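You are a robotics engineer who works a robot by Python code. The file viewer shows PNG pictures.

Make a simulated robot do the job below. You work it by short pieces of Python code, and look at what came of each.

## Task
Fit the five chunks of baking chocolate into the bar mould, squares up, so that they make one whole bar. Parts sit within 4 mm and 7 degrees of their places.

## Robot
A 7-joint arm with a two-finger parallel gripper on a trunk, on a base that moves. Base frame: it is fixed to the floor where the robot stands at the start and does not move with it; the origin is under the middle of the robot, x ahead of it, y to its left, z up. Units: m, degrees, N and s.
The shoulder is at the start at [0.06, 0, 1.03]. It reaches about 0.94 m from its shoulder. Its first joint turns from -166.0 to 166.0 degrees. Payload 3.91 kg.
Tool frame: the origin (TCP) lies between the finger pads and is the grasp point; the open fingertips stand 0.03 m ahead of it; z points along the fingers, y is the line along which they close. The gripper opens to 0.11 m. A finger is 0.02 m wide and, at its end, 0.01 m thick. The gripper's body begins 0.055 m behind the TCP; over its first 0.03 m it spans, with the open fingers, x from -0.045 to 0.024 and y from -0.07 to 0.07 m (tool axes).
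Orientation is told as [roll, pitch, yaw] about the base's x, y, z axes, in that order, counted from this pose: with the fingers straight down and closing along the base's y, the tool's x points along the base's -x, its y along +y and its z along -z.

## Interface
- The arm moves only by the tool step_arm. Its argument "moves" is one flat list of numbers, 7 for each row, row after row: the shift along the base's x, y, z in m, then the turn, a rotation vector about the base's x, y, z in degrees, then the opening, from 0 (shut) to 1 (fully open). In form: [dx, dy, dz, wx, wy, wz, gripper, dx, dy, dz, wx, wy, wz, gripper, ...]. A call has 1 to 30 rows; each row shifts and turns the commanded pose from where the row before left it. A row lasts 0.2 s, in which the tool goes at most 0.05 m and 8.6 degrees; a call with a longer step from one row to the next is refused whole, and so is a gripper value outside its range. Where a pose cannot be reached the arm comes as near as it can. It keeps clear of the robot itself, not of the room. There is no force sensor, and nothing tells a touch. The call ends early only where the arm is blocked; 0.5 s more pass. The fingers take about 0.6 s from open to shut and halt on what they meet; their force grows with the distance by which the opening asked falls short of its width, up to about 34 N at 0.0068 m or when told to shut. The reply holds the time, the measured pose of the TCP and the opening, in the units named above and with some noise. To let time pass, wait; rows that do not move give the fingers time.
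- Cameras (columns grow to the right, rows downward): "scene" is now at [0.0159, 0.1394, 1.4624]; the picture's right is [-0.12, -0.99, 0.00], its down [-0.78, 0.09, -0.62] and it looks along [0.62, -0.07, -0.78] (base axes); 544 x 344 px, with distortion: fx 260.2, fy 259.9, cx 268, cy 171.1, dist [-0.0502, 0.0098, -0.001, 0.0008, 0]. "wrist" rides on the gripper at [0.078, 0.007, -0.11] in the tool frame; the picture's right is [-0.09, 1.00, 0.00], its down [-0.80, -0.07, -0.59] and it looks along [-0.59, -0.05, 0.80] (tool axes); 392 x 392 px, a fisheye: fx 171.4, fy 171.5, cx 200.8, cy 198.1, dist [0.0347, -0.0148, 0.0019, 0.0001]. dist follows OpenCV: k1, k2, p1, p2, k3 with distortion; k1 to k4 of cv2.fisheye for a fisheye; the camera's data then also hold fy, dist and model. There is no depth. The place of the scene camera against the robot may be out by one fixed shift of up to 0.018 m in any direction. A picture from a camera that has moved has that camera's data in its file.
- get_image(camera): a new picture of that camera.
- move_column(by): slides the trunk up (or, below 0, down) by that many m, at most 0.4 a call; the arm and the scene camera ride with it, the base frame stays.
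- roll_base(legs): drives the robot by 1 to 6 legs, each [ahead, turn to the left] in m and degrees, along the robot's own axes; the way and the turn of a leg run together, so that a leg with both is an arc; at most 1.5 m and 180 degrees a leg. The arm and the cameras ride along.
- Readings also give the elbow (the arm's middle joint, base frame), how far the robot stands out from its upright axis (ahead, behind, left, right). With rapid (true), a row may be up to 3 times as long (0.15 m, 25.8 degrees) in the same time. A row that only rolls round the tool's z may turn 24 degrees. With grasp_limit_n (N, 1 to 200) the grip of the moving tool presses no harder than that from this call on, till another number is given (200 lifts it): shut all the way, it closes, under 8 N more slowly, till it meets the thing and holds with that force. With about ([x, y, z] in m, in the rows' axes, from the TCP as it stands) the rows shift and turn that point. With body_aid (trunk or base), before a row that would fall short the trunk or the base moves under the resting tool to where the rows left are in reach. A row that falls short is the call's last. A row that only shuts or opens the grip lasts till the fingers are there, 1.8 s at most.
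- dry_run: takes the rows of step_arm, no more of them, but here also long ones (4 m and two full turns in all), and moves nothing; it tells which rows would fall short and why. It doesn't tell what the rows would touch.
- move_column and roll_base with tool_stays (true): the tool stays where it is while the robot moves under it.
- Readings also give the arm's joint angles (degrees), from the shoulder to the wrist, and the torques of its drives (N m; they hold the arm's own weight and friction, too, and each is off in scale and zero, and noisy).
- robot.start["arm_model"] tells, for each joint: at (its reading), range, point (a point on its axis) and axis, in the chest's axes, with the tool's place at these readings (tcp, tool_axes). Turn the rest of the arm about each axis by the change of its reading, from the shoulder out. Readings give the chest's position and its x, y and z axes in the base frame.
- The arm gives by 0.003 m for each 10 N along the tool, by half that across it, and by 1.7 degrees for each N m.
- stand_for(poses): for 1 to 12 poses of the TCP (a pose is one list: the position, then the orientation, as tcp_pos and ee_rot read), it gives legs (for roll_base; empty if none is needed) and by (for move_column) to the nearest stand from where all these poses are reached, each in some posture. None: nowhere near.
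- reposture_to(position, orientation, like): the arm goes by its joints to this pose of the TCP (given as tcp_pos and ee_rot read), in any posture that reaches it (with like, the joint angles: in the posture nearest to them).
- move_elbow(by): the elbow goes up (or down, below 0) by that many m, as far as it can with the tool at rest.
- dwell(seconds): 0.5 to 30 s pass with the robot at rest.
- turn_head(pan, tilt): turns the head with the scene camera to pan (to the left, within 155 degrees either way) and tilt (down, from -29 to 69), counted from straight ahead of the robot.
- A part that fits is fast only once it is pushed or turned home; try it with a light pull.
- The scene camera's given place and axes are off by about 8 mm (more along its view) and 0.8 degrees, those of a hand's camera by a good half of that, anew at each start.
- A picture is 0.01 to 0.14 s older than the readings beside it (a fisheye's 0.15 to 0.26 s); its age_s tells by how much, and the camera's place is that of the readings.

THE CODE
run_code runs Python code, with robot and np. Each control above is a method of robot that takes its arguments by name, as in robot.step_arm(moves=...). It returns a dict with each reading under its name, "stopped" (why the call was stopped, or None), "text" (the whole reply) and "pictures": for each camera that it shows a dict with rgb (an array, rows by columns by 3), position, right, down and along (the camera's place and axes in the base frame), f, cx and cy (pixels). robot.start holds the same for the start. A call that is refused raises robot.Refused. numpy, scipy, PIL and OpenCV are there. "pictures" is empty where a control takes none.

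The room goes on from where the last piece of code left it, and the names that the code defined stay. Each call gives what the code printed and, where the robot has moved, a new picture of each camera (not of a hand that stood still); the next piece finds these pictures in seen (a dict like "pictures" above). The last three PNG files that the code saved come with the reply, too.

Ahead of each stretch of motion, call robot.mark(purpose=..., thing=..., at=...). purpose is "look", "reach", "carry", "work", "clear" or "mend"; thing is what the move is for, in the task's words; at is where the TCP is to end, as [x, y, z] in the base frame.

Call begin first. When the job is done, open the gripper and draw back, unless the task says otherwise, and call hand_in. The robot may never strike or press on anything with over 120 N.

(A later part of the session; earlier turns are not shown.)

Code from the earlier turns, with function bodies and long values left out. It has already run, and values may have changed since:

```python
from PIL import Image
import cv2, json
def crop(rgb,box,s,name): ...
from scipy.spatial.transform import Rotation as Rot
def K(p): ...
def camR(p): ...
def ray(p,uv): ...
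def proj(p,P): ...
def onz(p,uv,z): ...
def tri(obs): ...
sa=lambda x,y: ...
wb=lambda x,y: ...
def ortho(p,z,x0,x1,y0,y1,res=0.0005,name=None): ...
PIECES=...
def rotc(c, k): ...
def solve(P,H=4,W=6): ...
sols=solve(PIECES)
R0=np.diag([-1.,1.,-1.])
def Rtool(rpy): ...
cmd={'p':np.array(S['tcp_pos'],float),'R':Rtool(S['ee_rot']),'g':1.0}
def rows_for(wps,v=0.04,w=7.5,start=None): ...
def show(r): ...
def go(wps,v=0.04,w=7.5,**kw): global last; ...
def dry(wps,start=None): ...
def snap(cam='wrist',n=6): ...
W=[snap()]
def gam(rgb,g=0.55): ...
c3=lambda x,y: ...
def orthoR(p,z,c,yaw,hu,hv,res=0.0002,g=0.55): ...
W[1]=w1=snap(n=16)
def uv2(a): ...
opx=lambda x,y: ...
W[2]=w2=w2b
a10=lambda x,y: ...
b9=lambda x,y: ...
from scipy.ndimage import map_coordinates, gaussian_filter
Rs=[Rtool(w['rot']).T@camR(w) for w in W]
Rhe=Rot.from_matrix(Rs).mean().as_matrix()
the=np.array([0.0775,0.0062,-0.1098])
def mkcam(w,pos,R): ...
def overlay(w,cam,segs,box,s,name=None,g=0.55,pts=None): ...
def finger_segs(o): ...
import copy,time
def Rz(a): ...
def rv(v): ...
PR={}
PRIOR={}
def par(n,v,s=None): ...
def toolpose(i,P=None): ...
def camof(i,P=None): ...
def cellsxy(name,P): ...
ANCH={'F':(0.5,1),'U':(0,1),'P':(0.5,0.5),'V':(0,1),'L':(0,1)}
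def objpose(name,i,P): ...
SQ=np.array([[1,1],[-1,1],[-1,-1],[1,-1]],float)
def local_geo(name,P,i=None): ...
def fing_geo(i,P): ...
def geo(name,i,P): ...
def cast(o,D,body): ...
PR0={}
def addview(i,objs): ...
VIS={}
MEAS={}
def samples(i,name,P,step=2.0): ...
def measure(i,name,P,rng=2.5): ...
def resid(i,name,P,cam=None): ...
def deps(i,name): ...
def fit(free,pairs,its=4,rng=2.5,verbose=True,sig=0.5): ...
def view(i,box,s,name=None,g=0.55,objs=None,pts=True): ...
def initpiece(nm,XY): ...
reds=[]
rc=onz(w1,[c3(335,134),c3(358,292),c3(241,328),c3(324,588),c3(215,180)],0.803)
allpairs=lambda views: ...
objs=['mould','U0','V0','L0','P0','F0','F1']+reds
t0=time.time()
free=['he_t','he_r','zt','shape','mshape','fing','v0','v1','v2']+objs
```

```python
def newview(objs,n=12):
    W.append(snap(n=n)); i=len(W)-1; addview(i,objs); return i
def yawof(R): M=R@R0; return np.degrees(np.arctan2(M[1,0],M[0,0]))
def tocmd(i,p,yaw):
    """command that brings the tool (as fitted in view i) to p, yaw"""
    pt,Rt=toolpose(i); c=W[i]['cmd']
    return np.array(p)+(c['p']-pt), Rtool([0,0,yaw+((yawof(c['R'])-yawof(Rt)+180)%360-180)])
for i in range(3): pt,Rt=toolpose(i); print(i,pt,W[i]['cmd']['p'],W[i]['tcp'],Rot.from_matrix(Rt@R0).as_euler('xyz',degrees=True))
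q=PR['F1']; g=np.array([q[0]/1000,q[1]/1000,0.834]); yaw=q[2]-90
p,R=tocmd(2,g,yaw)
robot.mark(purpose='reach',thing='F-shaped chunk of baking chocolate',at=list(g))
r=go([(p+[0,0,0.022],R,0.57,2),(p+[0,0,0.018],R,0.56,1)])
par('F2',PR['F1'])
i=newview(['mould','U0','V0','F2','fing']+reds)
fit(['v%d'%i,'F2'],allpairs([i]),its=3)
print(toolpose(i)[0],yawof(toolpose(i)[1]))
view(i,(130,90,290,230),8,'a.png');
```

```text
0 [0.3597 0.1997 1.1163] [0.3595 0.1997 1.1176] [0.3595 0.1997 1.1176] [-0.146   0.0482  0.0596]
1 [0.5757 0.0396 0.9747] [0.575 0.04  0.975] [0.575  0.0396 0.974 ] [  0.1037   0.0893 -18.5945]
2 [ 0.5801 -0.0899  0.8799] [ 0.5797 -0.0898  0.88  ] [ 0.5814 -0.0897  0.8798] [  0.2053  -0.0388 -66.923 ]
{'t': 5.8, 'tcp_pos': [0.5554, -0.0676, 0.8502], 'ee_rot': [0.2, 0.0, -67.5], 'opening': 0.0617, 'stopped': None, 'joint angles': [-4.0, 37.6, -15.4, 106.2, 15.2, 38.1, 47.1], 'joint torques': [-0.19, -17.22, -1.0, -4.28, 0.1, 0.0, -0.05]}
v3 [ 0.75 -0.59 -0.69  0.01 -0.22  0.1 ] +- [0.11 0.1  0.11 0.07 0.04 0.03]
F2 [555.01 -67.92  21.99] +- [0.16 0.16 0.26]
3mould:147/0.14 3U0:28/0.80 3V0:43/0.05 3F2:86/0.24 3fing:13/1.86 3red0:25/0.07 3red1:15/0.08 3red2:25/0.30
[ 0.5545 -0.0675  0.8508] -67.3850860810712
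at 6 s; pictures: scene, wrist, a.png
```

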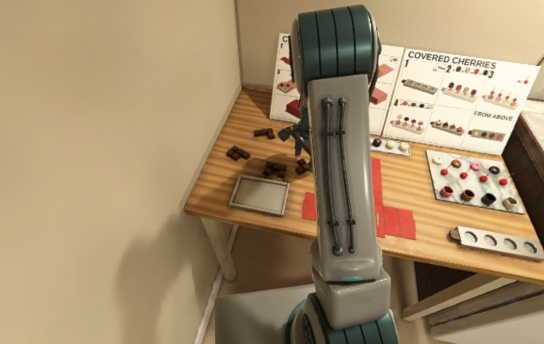

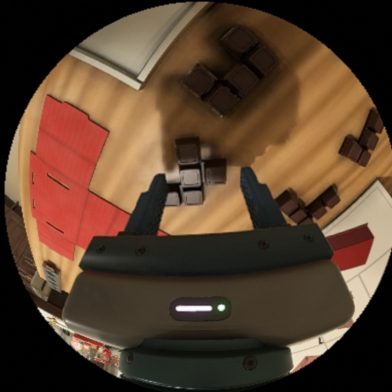

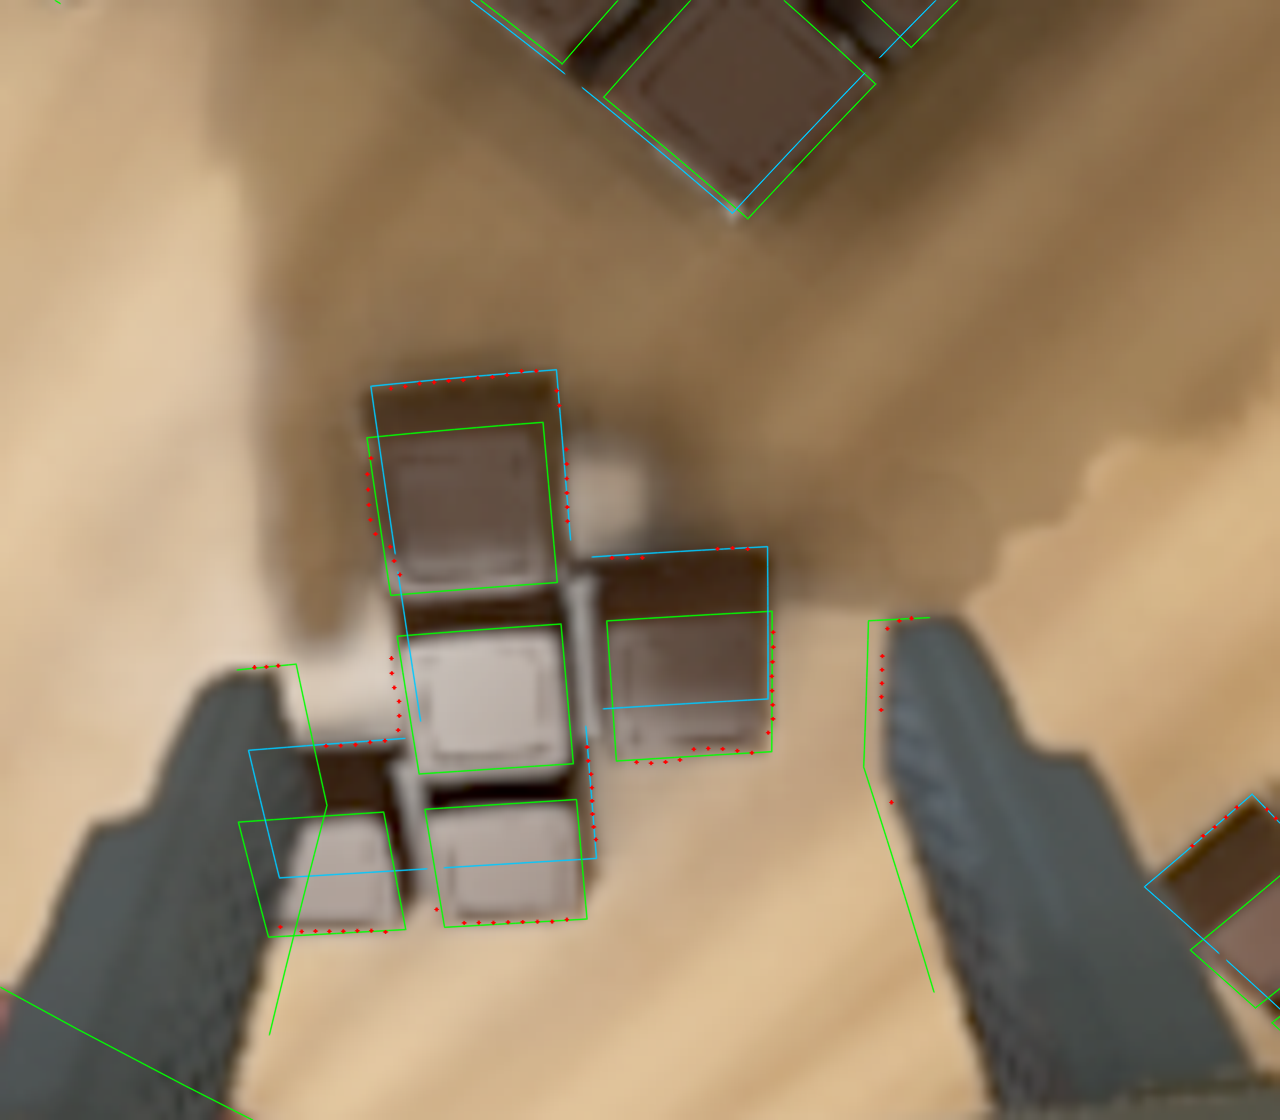

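```python
VIS[3].remove('fing')
def rows_for(wps,v=0.04,w=7.5,start=None):
    """wps: (pos, rpy or R, grip[, nrows]); the opening is asked for once, at the start of a leg"""
    st=start or cmd
    p,R=st['p'].copy(),st['R'].copy(); rows=[]; g=st['g']
    for wp in wps:
        p1=np.array(wp[0],float); R1=np.array(wp[1],float); R1=R1 if R1.ndim==2 else Rtool(R1); g=float(wp[2])
        r_=Rot.from_matrix(R1@R.T).as_rotvec(degrees=True); d=p1-p
        n=max(1,int(np.ceil(np.linalg.norm(d)/v-1e-9)),int(np.ceil(np.linalg.norm(r_)/w-1e-9)),wp[3] if len(wp)>3 else 1)
        for k in range(n): rows.append(list(d/n)+list(r_/n)+[g])
        p,R=p1,R1
    return rows,{'p':p,'R':R,'g':g}
p,R=tocmd(3,[0.5548,-0.0678,0.834],-67.5)
r=go([(p,R,cmd['g'],2),(p,R,cmd['g'],1)])
r=go([(p,R,0,1),(p,R,0,2)],grasp_limit_n=15)
par('F3',PR['F2'])
i=newview(['mould','U0','V0','F3','fing']+reds)
fit(['v%d'%i,'F3'],allpairs([i]),its=3)
print(toolpose(i)[0],yawof(toolpose(i)[1]))
view(i,(140,110,270,230),10,'a.png');
```

```text
{'t': 6.5, 'tcp_pos': [0.5554, -0.0687, 0.8342], 'ee_rot': [0.1, 0.0, -67.5], 'opening': 0.0617, 'stopped': None, 'joint angles': [-3.4, 39.5, -14.7, 106.1, 15.8, 36.3, 46.5], 'joint torques': [-0.16, -17.43, -1.28, -4.15, 0.16, -0.05, -0.04]}
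{'t': 8.3, 'tcp_pos': [0.5556, -0.0685, 0.8346], 'ee_rot': [0.1, 0.0, -67.5], 'opening': 0.0464, 'stopped': None, 'joint angles': [-3.4, 39.5, -14.7, 106.0, 15.8, 36.4, 46.5], 'joint torques': [-0.31, -17.58, -1.27, -3.74, 0.08, 0.05, -0.08]}
v4 [ 0.01 -1.02 -0.91  0.   -0.07  0.02] +- [0.1  0.09 0.1  0.06 0.04 0.03]
F3 [555.71 -67.5   22.12] +- [0.21 0.16 0.34]
4mould:131/0.16 4U0:25/0.67 4V0:46/0.06 4F3:54/0.22 4fing:16/0.43 4red0:26/0.12 4red1:18/0.06 4red2:24/0.29
[ 0.5555 -0.0683  0.8346] -67.3668485427713
at 8 s; pictures: scene, wrist, a.png
```

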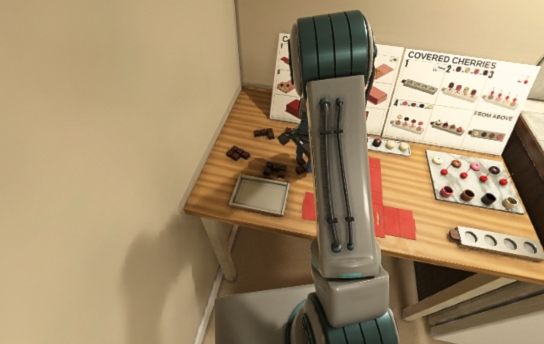

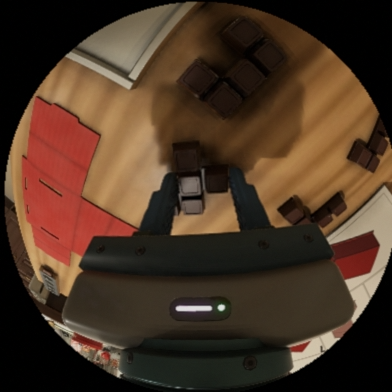

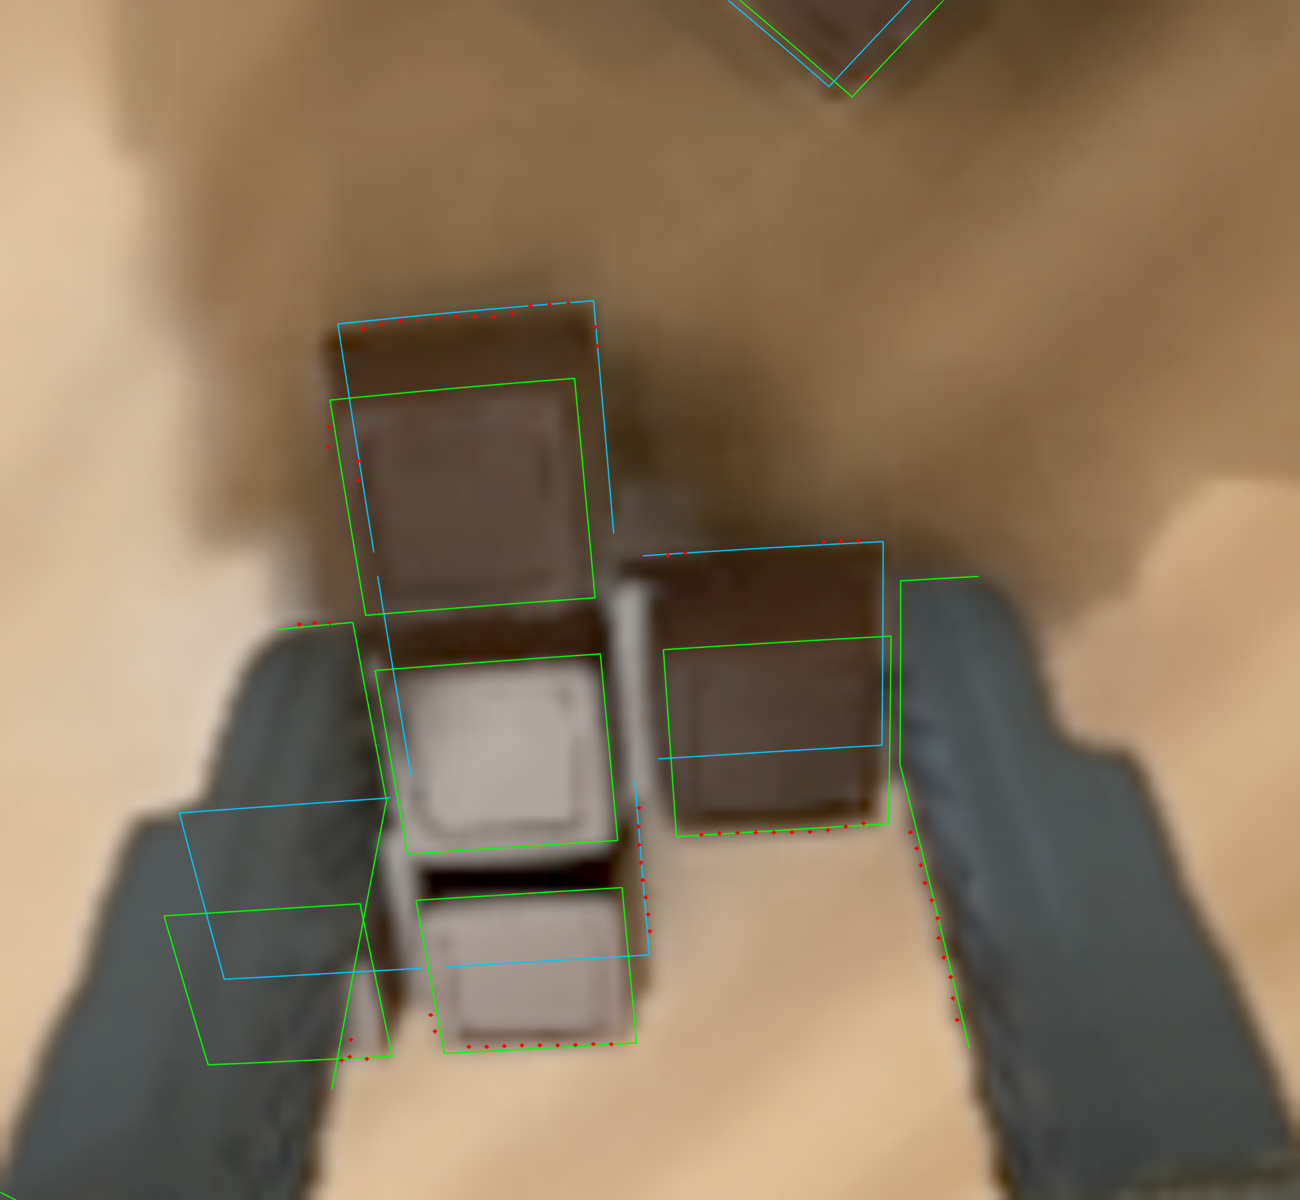

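```python
def arc(p1,R1,g,ztop,lift=0.015,v=0.04,w=7.5,rest=1,g0=None):
    """up, over and down to p1 on one flowing path"""
    p0,Ra=cmd['p'].copy(),cmd['R'].copy(); p1=np.array(p1,float); R1=np.array(R1,float); R1=R1 if R1.ndim==2 else Rtool(R1)
    dy=yawof(R1)-yawof(Ra)
    wps=[]; a=p0+[0,0,lift]
    if lift>0: wps.append((a,Ra,g if g0 is None else g0,1))
    n=max(3,int(np.ceil(1.3*np.linalg.norm((p1-a)[:2])/v)),int(np.ceil(1.15*abs(dy)/w)))
    r_=Rot.from_matrix(R1@(Rz(dy)@Ra).T).as_rotvec(degrees=True)
    for k in range(1,n+1):
        t=k/n; s=0.5*t+0.5*(3*t*t-2*t**3); sy=0.75*t+0.25*(3*t*t-2*t**3)
        q=a+(p1-a)*s; zl=a[2]+(p1[2]-a[2])*t
        q[2]=zl+max(0,ztop-(a[2]+p1[2])/2)*np.sin(np.pi*t)**0.8 if k<n else p1[2]
        wps.append((q,rv(r_*sy)@Rz(dy*sy)@Ra,g,1))
    if rest: wps.append((p1,R1,g,rest))
    return wps
SOL=sols[1]
def place(nm,off=(0,0),mould='mould'):
    """anchor xy (mm) and angle of a chunk in the mould"""
    k,cells=SOL[nm]; m=PR[mould]
    cc=np.array([(36-24*a,60-24*b) for a,b in cells],float)
    loc=-(np.array(PIECES[nm],float)-ANCH[nm])*24
    t=cc.mean(0)-Rz(90*k)[:2,:2]@loc.mean(0)+off
    return np.r_[m[:2]+Rz(m[2])[:2,:2]@t,(m[2]+90*k+180)%360-180]
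def heldfrom(nm,src,i):
    pt,Rt=toolpose(i); Rg=Rt@R0; p,R=objpose(src,i,PR); l=Rg.T@(p-pt)*1000; M=Rg.T@R
    par(nm,[l[0],l[1],np.degrees(np.arctan2(M[1,0],M[0,0])),l[2],0,0],[2,1,2,0.7,0.7,0.5]); print(nm,PR[nm])
def toolfor(nm,tgt):
    h=PR[nm]; yaw=(tgt[2]-h[2]+180)%360-180
    return (tgt[:2]-Rz(yaw)[:2,:2]@h[:2])/1000,yaw
heldfrom('Fh','F3',4)
OFF={'F':(1.2,-0.7),'U':(1.2,0),'P':(1.2,0.7),'V':(-1,-1.3),'L':(-1,1.3)}
tg=place('F',OFF['F']); xy,yaw=toolfor('Fh',tg); print(tg,xy,yaw)
p,R=tocmd(4,[*xy,0.860],yaw)
robot.mark(purpose='carry',thing='F-shaped chunk into the bar mould',at=[xy[0],xy[1],0.838])
r=go(arc(p,R,0,0.878,lift=0.022,rest=2),v=0.05,w=8.5)
i=newview(['mould','U0','Fh','fing']+reds)
fit(['v%d'%i,'Fh'],allpairs([i]),its=3)
print(toolpose(i)[0],yawof(toolpose(i)[1]))
view(i,(110,50,350,240),6,'a.png',0.7);
```

```text
Fh [ -0.6865   0.4783  89.4905 -34.1605   0.       0.    ]
[458.7113  60.0458  70.3894] [0.4592 0.0594] -19.101112203758873
{'t': 10.6, 'tcp_pos': [0.4595, 0.0599, 0.8594], 'ee_rot': [0.2, 0.0, -19.1], 'opening': 0.0464, 'stopped': None, 'joint angles': [-11.6, 26.4, -3.7, 125.1, 3.7, 28.5, 24.2], 'joint torques': [-0.72, -13.76, -0.57, -3.42, 0.05, 0.07, -0.12]}
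v5 [-0.84 -0.35 -1.    0.06  0.09 -0.05] +- [0.07 0.09 0.1  0.05 0.07 0.03]
Fh [ -0.26   0.28  89.99 -34.58  -0.01   0.18] +- [0.26 0.23 0.35 0.44 0.54 0.46]
5mould:381/0.19 5U0:16/0.13 5Fh:65/0.21 5fing:19/0.34 5red0:19/0.14 5red1:5/0.03 5red2:21/0.15
[0.4587 0.0599 0.8592] -19.176727353182663
at 11 s; pictures: scene, wrist, a.png
```

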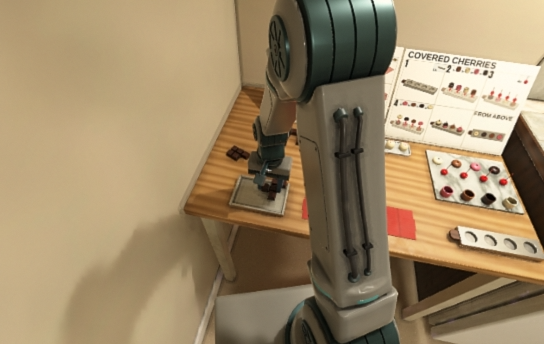

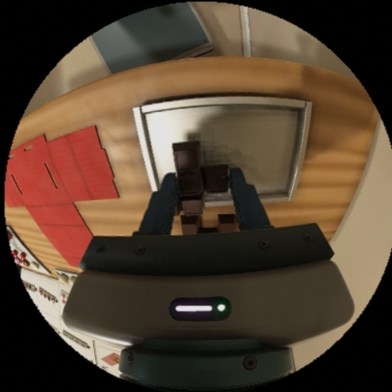

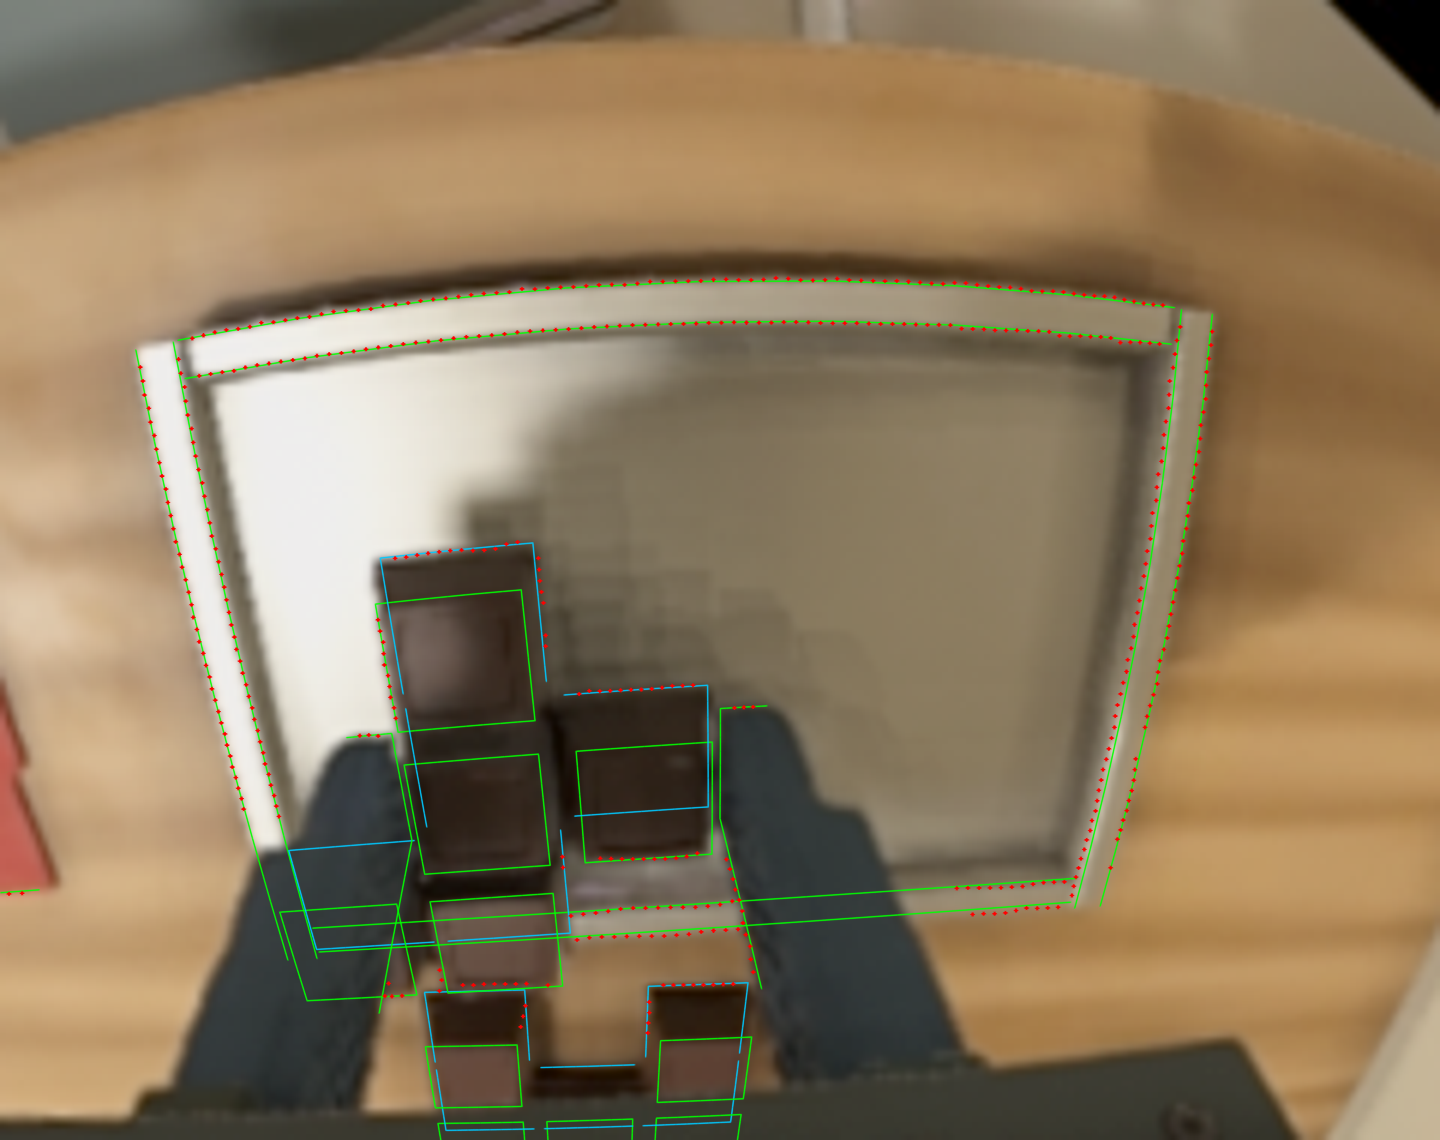

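```python
par('bias',[0.2,0.0],0.4)   # px: dark things look smaller, bright rims wider
par('mslope',[0.0,0.0],[1.5,2])     # inner foot inset; extra length of wall top
_lg=local_geo
def local_geo(name,P,i=None):
    sg,kd,bx=_lg(name,P,i)
    if name.startswith('mould'):
        hu,hv,t,h1,h2,fl=P['mshape']/1000; t=t+P['mslope'][0]/1000; ex=[]
        for s in(1,-1):
            ex+=[[(s*(hu-t),-hv+t+.004,fl),(s*(hu-t),hv-t-.004,fl)],[(-hu+t+.004,s*(hv-t),fl),(hu-t-.004,s*(hv-t),fl)]]; kd=kd+[('floor',(-s,0,0)),('floor',(0,-s,0))]
        sg=np.concatenate([sg,np.array(ex)])
    return sg,kd,bx
import inspect
_samples=samples
def samples(i,name,P,step=2.0):
    out=_samples(i,name,P,step)
    if name.startswith('mould'):
        cam=camof(i,P); sg,kd,body=geo(name,i,P); keep=[]
        for s in out:
            if s[4]=='floor':
                X=sg[s[0]][0]+(sg[s[0]][1]-sg[s[0]][0])*s[1]; nw=body[1]@np.array(kd[s[0]][1],float)
                if (proj(cam,X)[0]-proj(cam,X+[0,0,0.011])[0])@s[3]<3.0: continue
                s=s[:4]+('foot',)
            keep.append(s)
        out=keep
    return out
_resid=resid
def resid(i,name,P,cam=None):
    r=_resid(i,name,P,cam)
    if len(r)==0: return r
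    if name.startswith('mould'): return r-np.where(MEAS[(i,name)][:,0]<8,P['bias'][1],0)
    if name.startswith('red'): return r
    return r+P['bias'][0]
_deps=deps
def deps(i,name):
    d=_deps(i,name)|{'bias'}
    if name.startswith('mould'): d|={'mslope'}
    return d
PRIOR['fing']=(np.array([0.5,0,30,10,0.]),np.array([1,.3,.7,.15,.3]))
PRIOR['shape']=(np.array([24,11.3,10,15.]),np.array([.5,1,2,3]))
PR['mshape'][5]=4
t0=time.time()
views=[0,1,2,3,4,5]
free=['he_t','he_r','zt','shape','mshape','mslope','bias','fing']+['v%d'%k for k in views]+objs+['F2','F3','Fh']
fit(free,allpairs(views),its=3,rng=2.0); print(time.time()-t0)
view(5,(110,50,350,240),6,'a.png',0.7)
Image.fromarray(orthoR(camof(5),0.815,PR['mould'][:2]/1000,PR['mould'][2],0.07,0.095,0.000125,0.8)).save('b.png')
```

```text
he_t [ 0.41 -1.39  4.54] +- [0.36 0.34 0.63]
he_r [ 0.04  0.02 -0.1 ] +- [0.06 0.07 0.08]
zt [801.33] +- [0.7]
shape [23.97 10.85  9.36 14.98] +- [0.07 0.14 0.12 0.24]
mshape [56.21 80.29  5.51 14.57 14.15 -0.81] +- [0.12 0.2  0.11 0.23 0.49 0.86]
mslope [-0.32  0.  ] +- [0.35 2.  ]
bias [-0.03  0.17] +- [0.08 0.05]
fing [ 1.    0.03 29.53  9.72 -0.05] +- [0.15 0.27 0.58 0.09 0.27]
v0 [ 0.84 -0.12  0.67 -0.08 -0.14  0.03] +- [0.43 0.43 0.44 0.06 0.07 0.06]
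v1 [-0.51  0.1  -0.22  0.02  0.18 -0.  ] +- [0.3  0.3  0.29 0.06 0.07 0.05]
v2 [-0.29  0.4   0.3   0.04  0.03 -0.03] +- [0.29 0.29 0.26 0.07 0.06 0.05]
v3 [ 0.56 -0.01 -0.08  0.01 -0.16  0.08] +- [0.27 0.26 0.26 0.07 0.05 0.05]
v4 [-0.17 -0.35 -0.18 -0.   -0.02  0.02] +- [0.27 0.26 0.26 0.07 0.05 0.05]
v5 [-0.43 -0.04 -0.48 -0.04 -0.01 -0.07] +- [0.3  0.27 0.29 0.06 0.07 0.05]
mould [454.97  87.72 -19.68] +- [0.39 0.36 0.09]
U0 [556.49  24.34 -22.77] +- [0.41 0.39 0.22]
V0 [714.39 -67.69 -20.67] +- [0.65 0.54 0.22]
L0 [726.6   46.49   5.58] +- [0.7  0.54 0.37]
P0 [635.9  154.66 -42.58] +- [0.62 0.55 0.51]
F0 [575.38 -88.76  22.06] +- [0.53 0.54 0.58]
F1 [554.2  -67.09  22.89] +- [0.4  0.45 0.27]
F2 [554.69 -67.25  21.94] +- [0.41 0.43 0.27]
F3 [555.37 -66.82  22.22] +- [0.44 0.44 0.36]
Fh [ -0.36   0.2   90.03 -34.38   0.01   0.16] +- [0.45 0.36 0.37 0.58 0.55 0.47]
0mould:179/0.10 0P0:23/0.16 0U0:20/0.08 0fing:48/0.10 0red0:10/0.10 0red1:20/0.13 0red2:11/0.09 1mould:346/0.18 1P0:45/0.11 1U0:45/0.15 1L0:41/0.09 1V0:41/0.17 1F0:38/0.14 1fing:54/0.09 1red0:17/0.31 1red1:39/0.06 1red2:18/0.11 2mould:87/0.16 2U0:53/0.17 2L0:50/0.12 2V0:51/0.04 2F1:76/0.26 2fing:53/0.13 2red0:25/0.12 2red1:41/0.06 2red2:19/0.06 3mould:148/0.09 3U0:23/0.43 3V0:55/0.05 3F2:90/0.24 3red0:25/0.08 3red1:17/0.09 3red2:25/0.18 4mould:134/0.12 4U0:24/0.41 4V0:46/0.07 4F3:52/0.21 4fing:17/0.21 4red0:26/0.07 4red1:18/0.04 4red2:24/0.19 5mould:454/0.16 5U0:15/0.26 5Fh:64/0.22 5fing:20/0.17 5red0:19/0.09 5red1:5/0.09 5red2:21/0.13
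23.2110276222229
at 11 s; pictures: a.png, b.png
```

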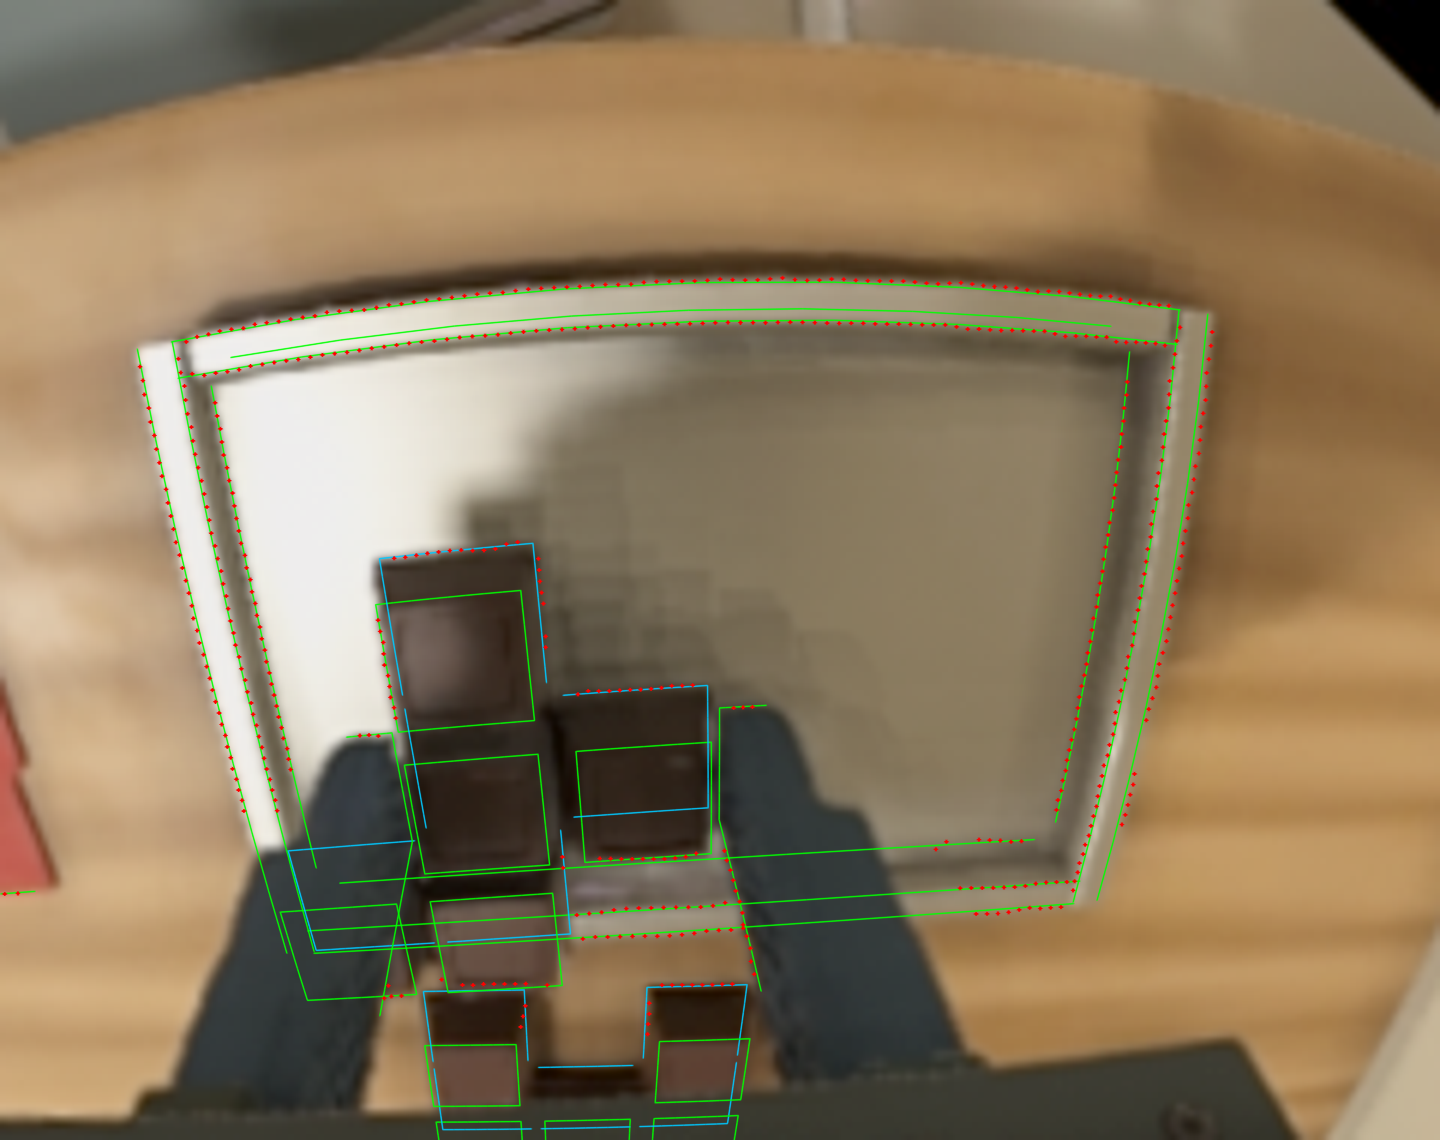

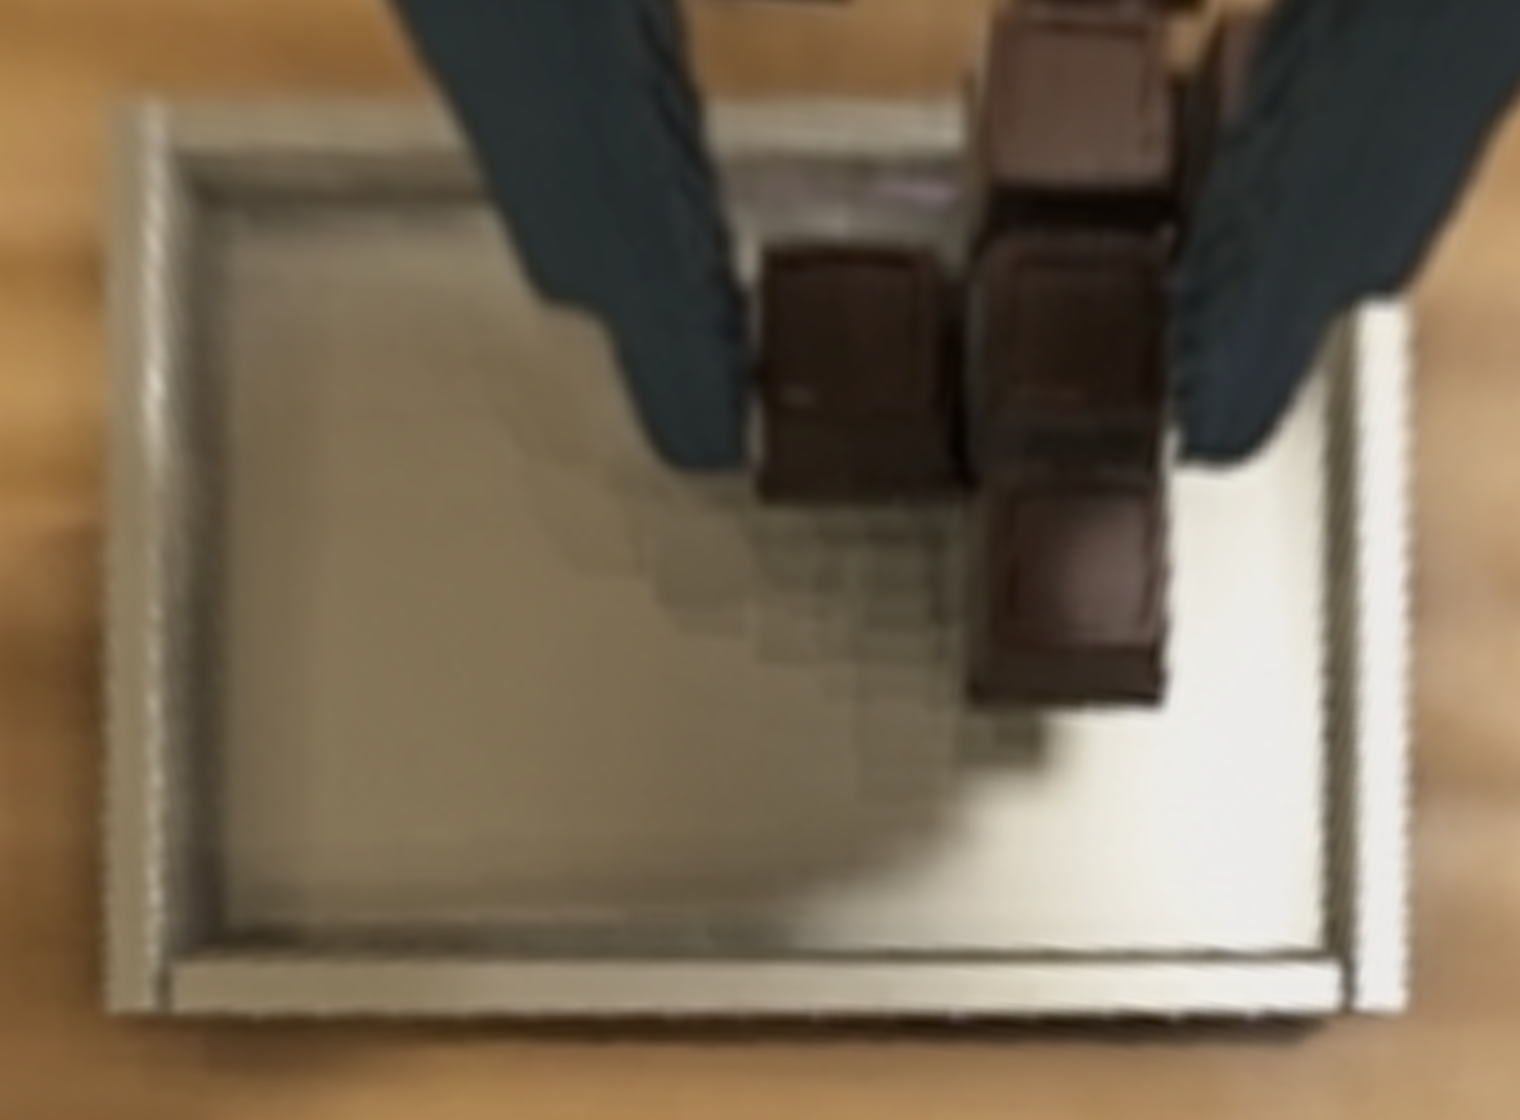

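```python
PR['mslope'][0]=1.3; PRIOR['mslope']=(np.array([1.3,0]),np.array([.15,1])); PR['mshape'][5]=3
PRIOR['mshape']=(np.array([56,80,5.5,14.5,14.5,3]),np.array([2,2,2,1,1,1]))
fit(['mshape','mslope','mould','v5','Fh'],allpairs([5])+[(k,'mould') for k in range(5)],its=2,rng=1.5)
OFF={'F':(0.6,-0.4),'U':(0.6,0),'P':(0.6,0.4),'V':(-.5,-.7),'L':(-.5,.7)}
tg=place('F',OFF['F']); xy,yaw=toolfor('Fh',tg); print(tg,xy,yaw,toolpose(5)[0])
p,R=tocmd(5,[*xy,0.8395],yaw)
r=go([(p+[0,0,0.012],R,0,2),(p,R,0,3),(p,R,0,2)])
i=newview(['mould','U0','Fh','fing']+reds)
fit(['v%d'%i,'Fh'],allpairs([i]),its=3)
def inm(nm,i,mould='mould'):
    p,R=objpose(nm,i,PR); m=PR[mould]; t=place(nm[0],mould=mould)
    d=Rz(m[2])[:2,:2].T@(p[:2]*1000-t[:2]); a=(np.degrees(np.arctan2(R[1,0],R[0,0]))-t[2]+180)%360-180
    print(nm,'off place: du %.2f dv %.2f angle %.2f, underside %.1f above the table'%(d[0],d[1],a,p[2]*1000-PR['zt'][0])); return d,a
inm('Fh',i); print(toolpose(i)[0],yawof(toolpose(i)[1]))
view(i,(110,50,350,240),6,'a.png',0.7);
```

```text
mshape [56.2  80.31  5.5  14.56 14.04  3.19] +- [0.04 0.1  0.04 0.13 0.32 0.49]
mslope [1.18 0.  ] +- [0.14 1.  ]
mould [454.96  87.71 -19.67] +- [0.06 0.06 0.04]
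v5 [-0.42 -0.   -0.5  -0.04 -0.01 -0.07] +- [0.11 0.11 0.16 0.06 0.07 0.04]
Fh [ -0.36   0.2   90.03 -34.39   0.01   0.16] +- [0.26 0.24 0.36 0.44 0.54 0.46]
5mould:456/0.18 5U0:15/0.27 5Fh:64/0.22 5fing:20/0.17 5red0:19/0.09 5red1:5/0.11 5red2:21/0.13 0mould:179/0.10 1mould:346/0.18 2mould:87/0.15 3mould:148/0.09 4mould:134/0.11
[458.6167  60.4965  70.3315] [0.4589 0.0602] -19.697023712359623 [0.4591 0.0602 0.8597]
{'t': 12.1, 'tcp_pos': [0.4591, 0.0597, 0.8413], 'ee_rot': [0.1, -0.1, -19.3], 'opening': 0.0464, 'stopped': None, 'joint angles': [-11.4, 28.7, -3.5, 125.2, 4.0, 26.1, 24.1], 'joint torques': [0.6, -10.93, -1.32, -2.2, -0.12, 0.09, -0.07]}
v6 [ 0.74  0.13 -0.41 -0.04  0.01  0.03] +- [0.05 0.08 0.08 0.06 0.07 0.03]
Fh [ -0.36   0.06  89.91 -34.1    0.01   0.02] +- [0.28 0.3  0.44 0.54 0.64 0.5 ]
6mould:510/0.19 6Fh:42/0.15 6fing:18/0.18 6red0:20/0.14 6red1:2/0.35 6red2:21/0.11
Fh off place: du 0.43 dv -0.72 angle 0.34, underside 7.4 above the table
[0.4587 0.0601 0.8429] -19.232692627691375
at 12 s; pictures: scene, wrist, a.png
```

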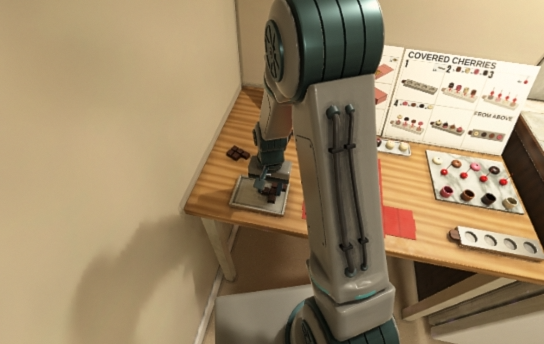

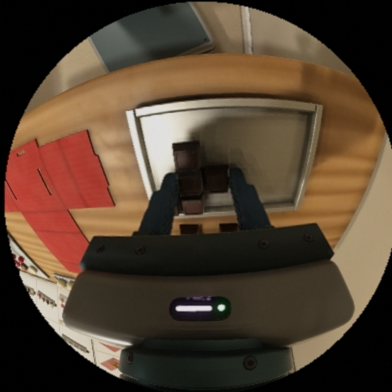

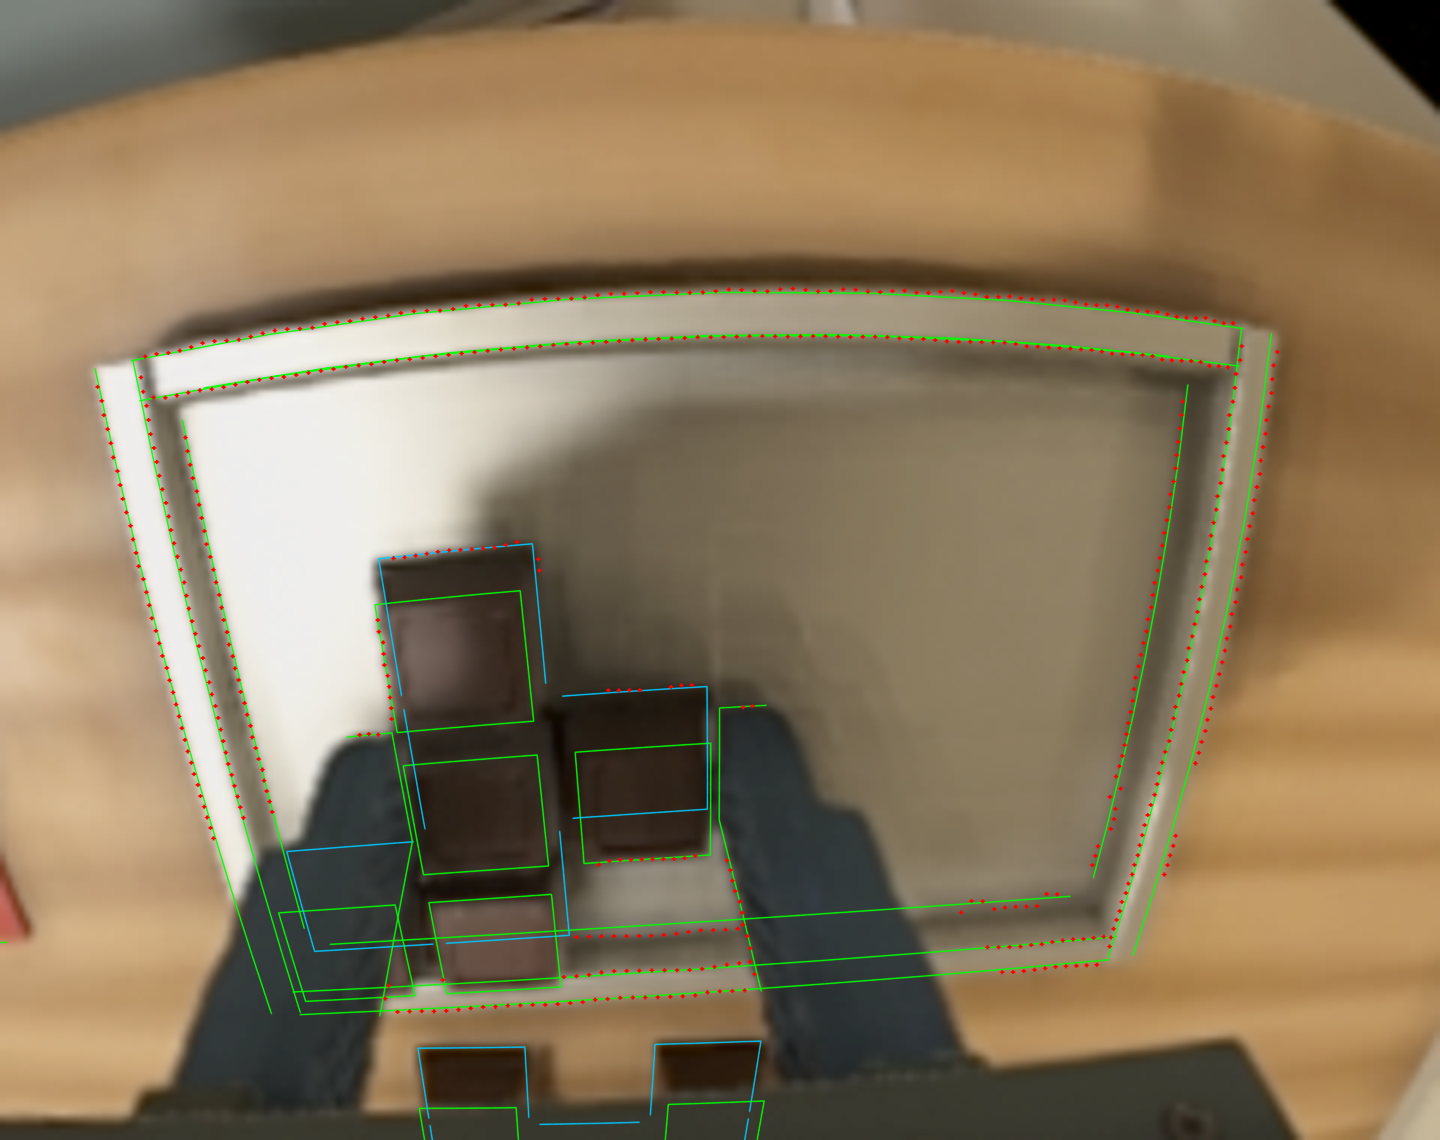

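```python
PR['mshape'][5]=6.8; PRIOR['mshape']=(np.array([56,80,5.5,14.5,14.5,6.8]),np.array([2,2,2,1,1,.5]))
_samples2=samples
def samples(i,name,P,step=2.0):
    out=_samples2(i,name,P,step)
    return [s for s in out if not(name.startswith('mould') and s[0]>=8)]
pF,RF=objpose('Fh',6,PR); par('Fm',[pF[0]*1000,pF[1]*1000,np.degrees(np.arctan2(RF[1,0],RF[0,0]))])
p0=cmd['p'].copy(); Rc=cmd['R'].copy()
robot.mark(purpose='clear',thing='F-shaped chunk in the bar mould',at=list(p0+[0,0,0.025]))
r=go([(p0+[0,0,0.0025],Rc,0,1),(p0+[0,0,0.0025],Rc,0.52,1),(p0+[0,0,0.0025],Rc,0.52,1),(p0+[0,0,0.025],Rc,0.52,1)])
def graspfor(nm,rc,dyaw):
    q=PR[nm]; l=-(np.array(rc,float)-ANCH[nm[0]])*24
    return (q[:2]+Rz(q[2])[:2,:2]@l)/1000,(q[2]+dyaw+180)%360-180
xy,yaw=graspfor('U0',(0.45,1),0); print(xy,yaw)
p,R=tocmd(5,[*xy,0.857],yaw)
robot.mark(purpose='reach',thing='U-shaped chunk of baking chocolate',at=[xy[0],xy[1],0.840])
r=go(arc(p,R,0.78,0.872,lift=0,rest=2),v=0.05,w=8.5)
par('U1',PR['U0'])
i=newview(['mould','U1','Fm','fing']+reds)
fit(['v%d'%i,'U1','Fm'],allpairs([i]),its=3)
inm('Fm',i); print(toolpose(i)[0],yawof(toolpose(i)[1]))
view(i,(110,10,310,220),7,'a.png',0.6);
```

```text
{'t': 13.6, 'tcp_pos': [0.4589, 0.0601, 0.8642], 'ee_rot': [0.1, -0.1, -19.8], 'opening': 0.0574, 'stopped': None, 'joint angles': [-11.8, 25.6, -4.1, 125.1, 3.7, 29.3, 24.7], 'joint torques': [-0.45, -14.33, -0.63, -3.34, 0.05, 0.14, -0.05]}
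[0.5465 0.0285] -22.768078696332225
{'t': 14.8, 'tcp_pos': [0.5463, 0.0275, 0.8581], 'ee_rot': [0.1, 0.1, -22.5], 'opening': 0.0852, 'stopped': None, 'joint angles': [-6.8, 34.9, -4.7, 108.4, 4.6, 37.0, 21.8], 'joint torques': [-0.66, -17.33, -0.84, -3.86, 0.03, -0.04, -0.09]}
v7 [ 0.37  0.77 -0.02 -0.13 -0.    0.1 ] +- [0.08 0.09 0.12 0.04 0.07 0.03]
U1 [556.39  24.85 -22.61] +- [0.13 0.16 0.27]
Fm [458.61  59.81  70.5 ] +- [0.11 0.11 0.27]
7mould:324/0.17 7U1:69/0.13 7Fm:64/0.14 7fing:54/0.08 7red0:21/0.10 7red1:33/0.06
Fm off place: du 0.83 dv -1.05 angle 0.17, underside 6.8 above the table
[0.5466 0.0276 0.8577] -22.449021728137428
at 15 s; pictures: scene, wrist, a.png
```

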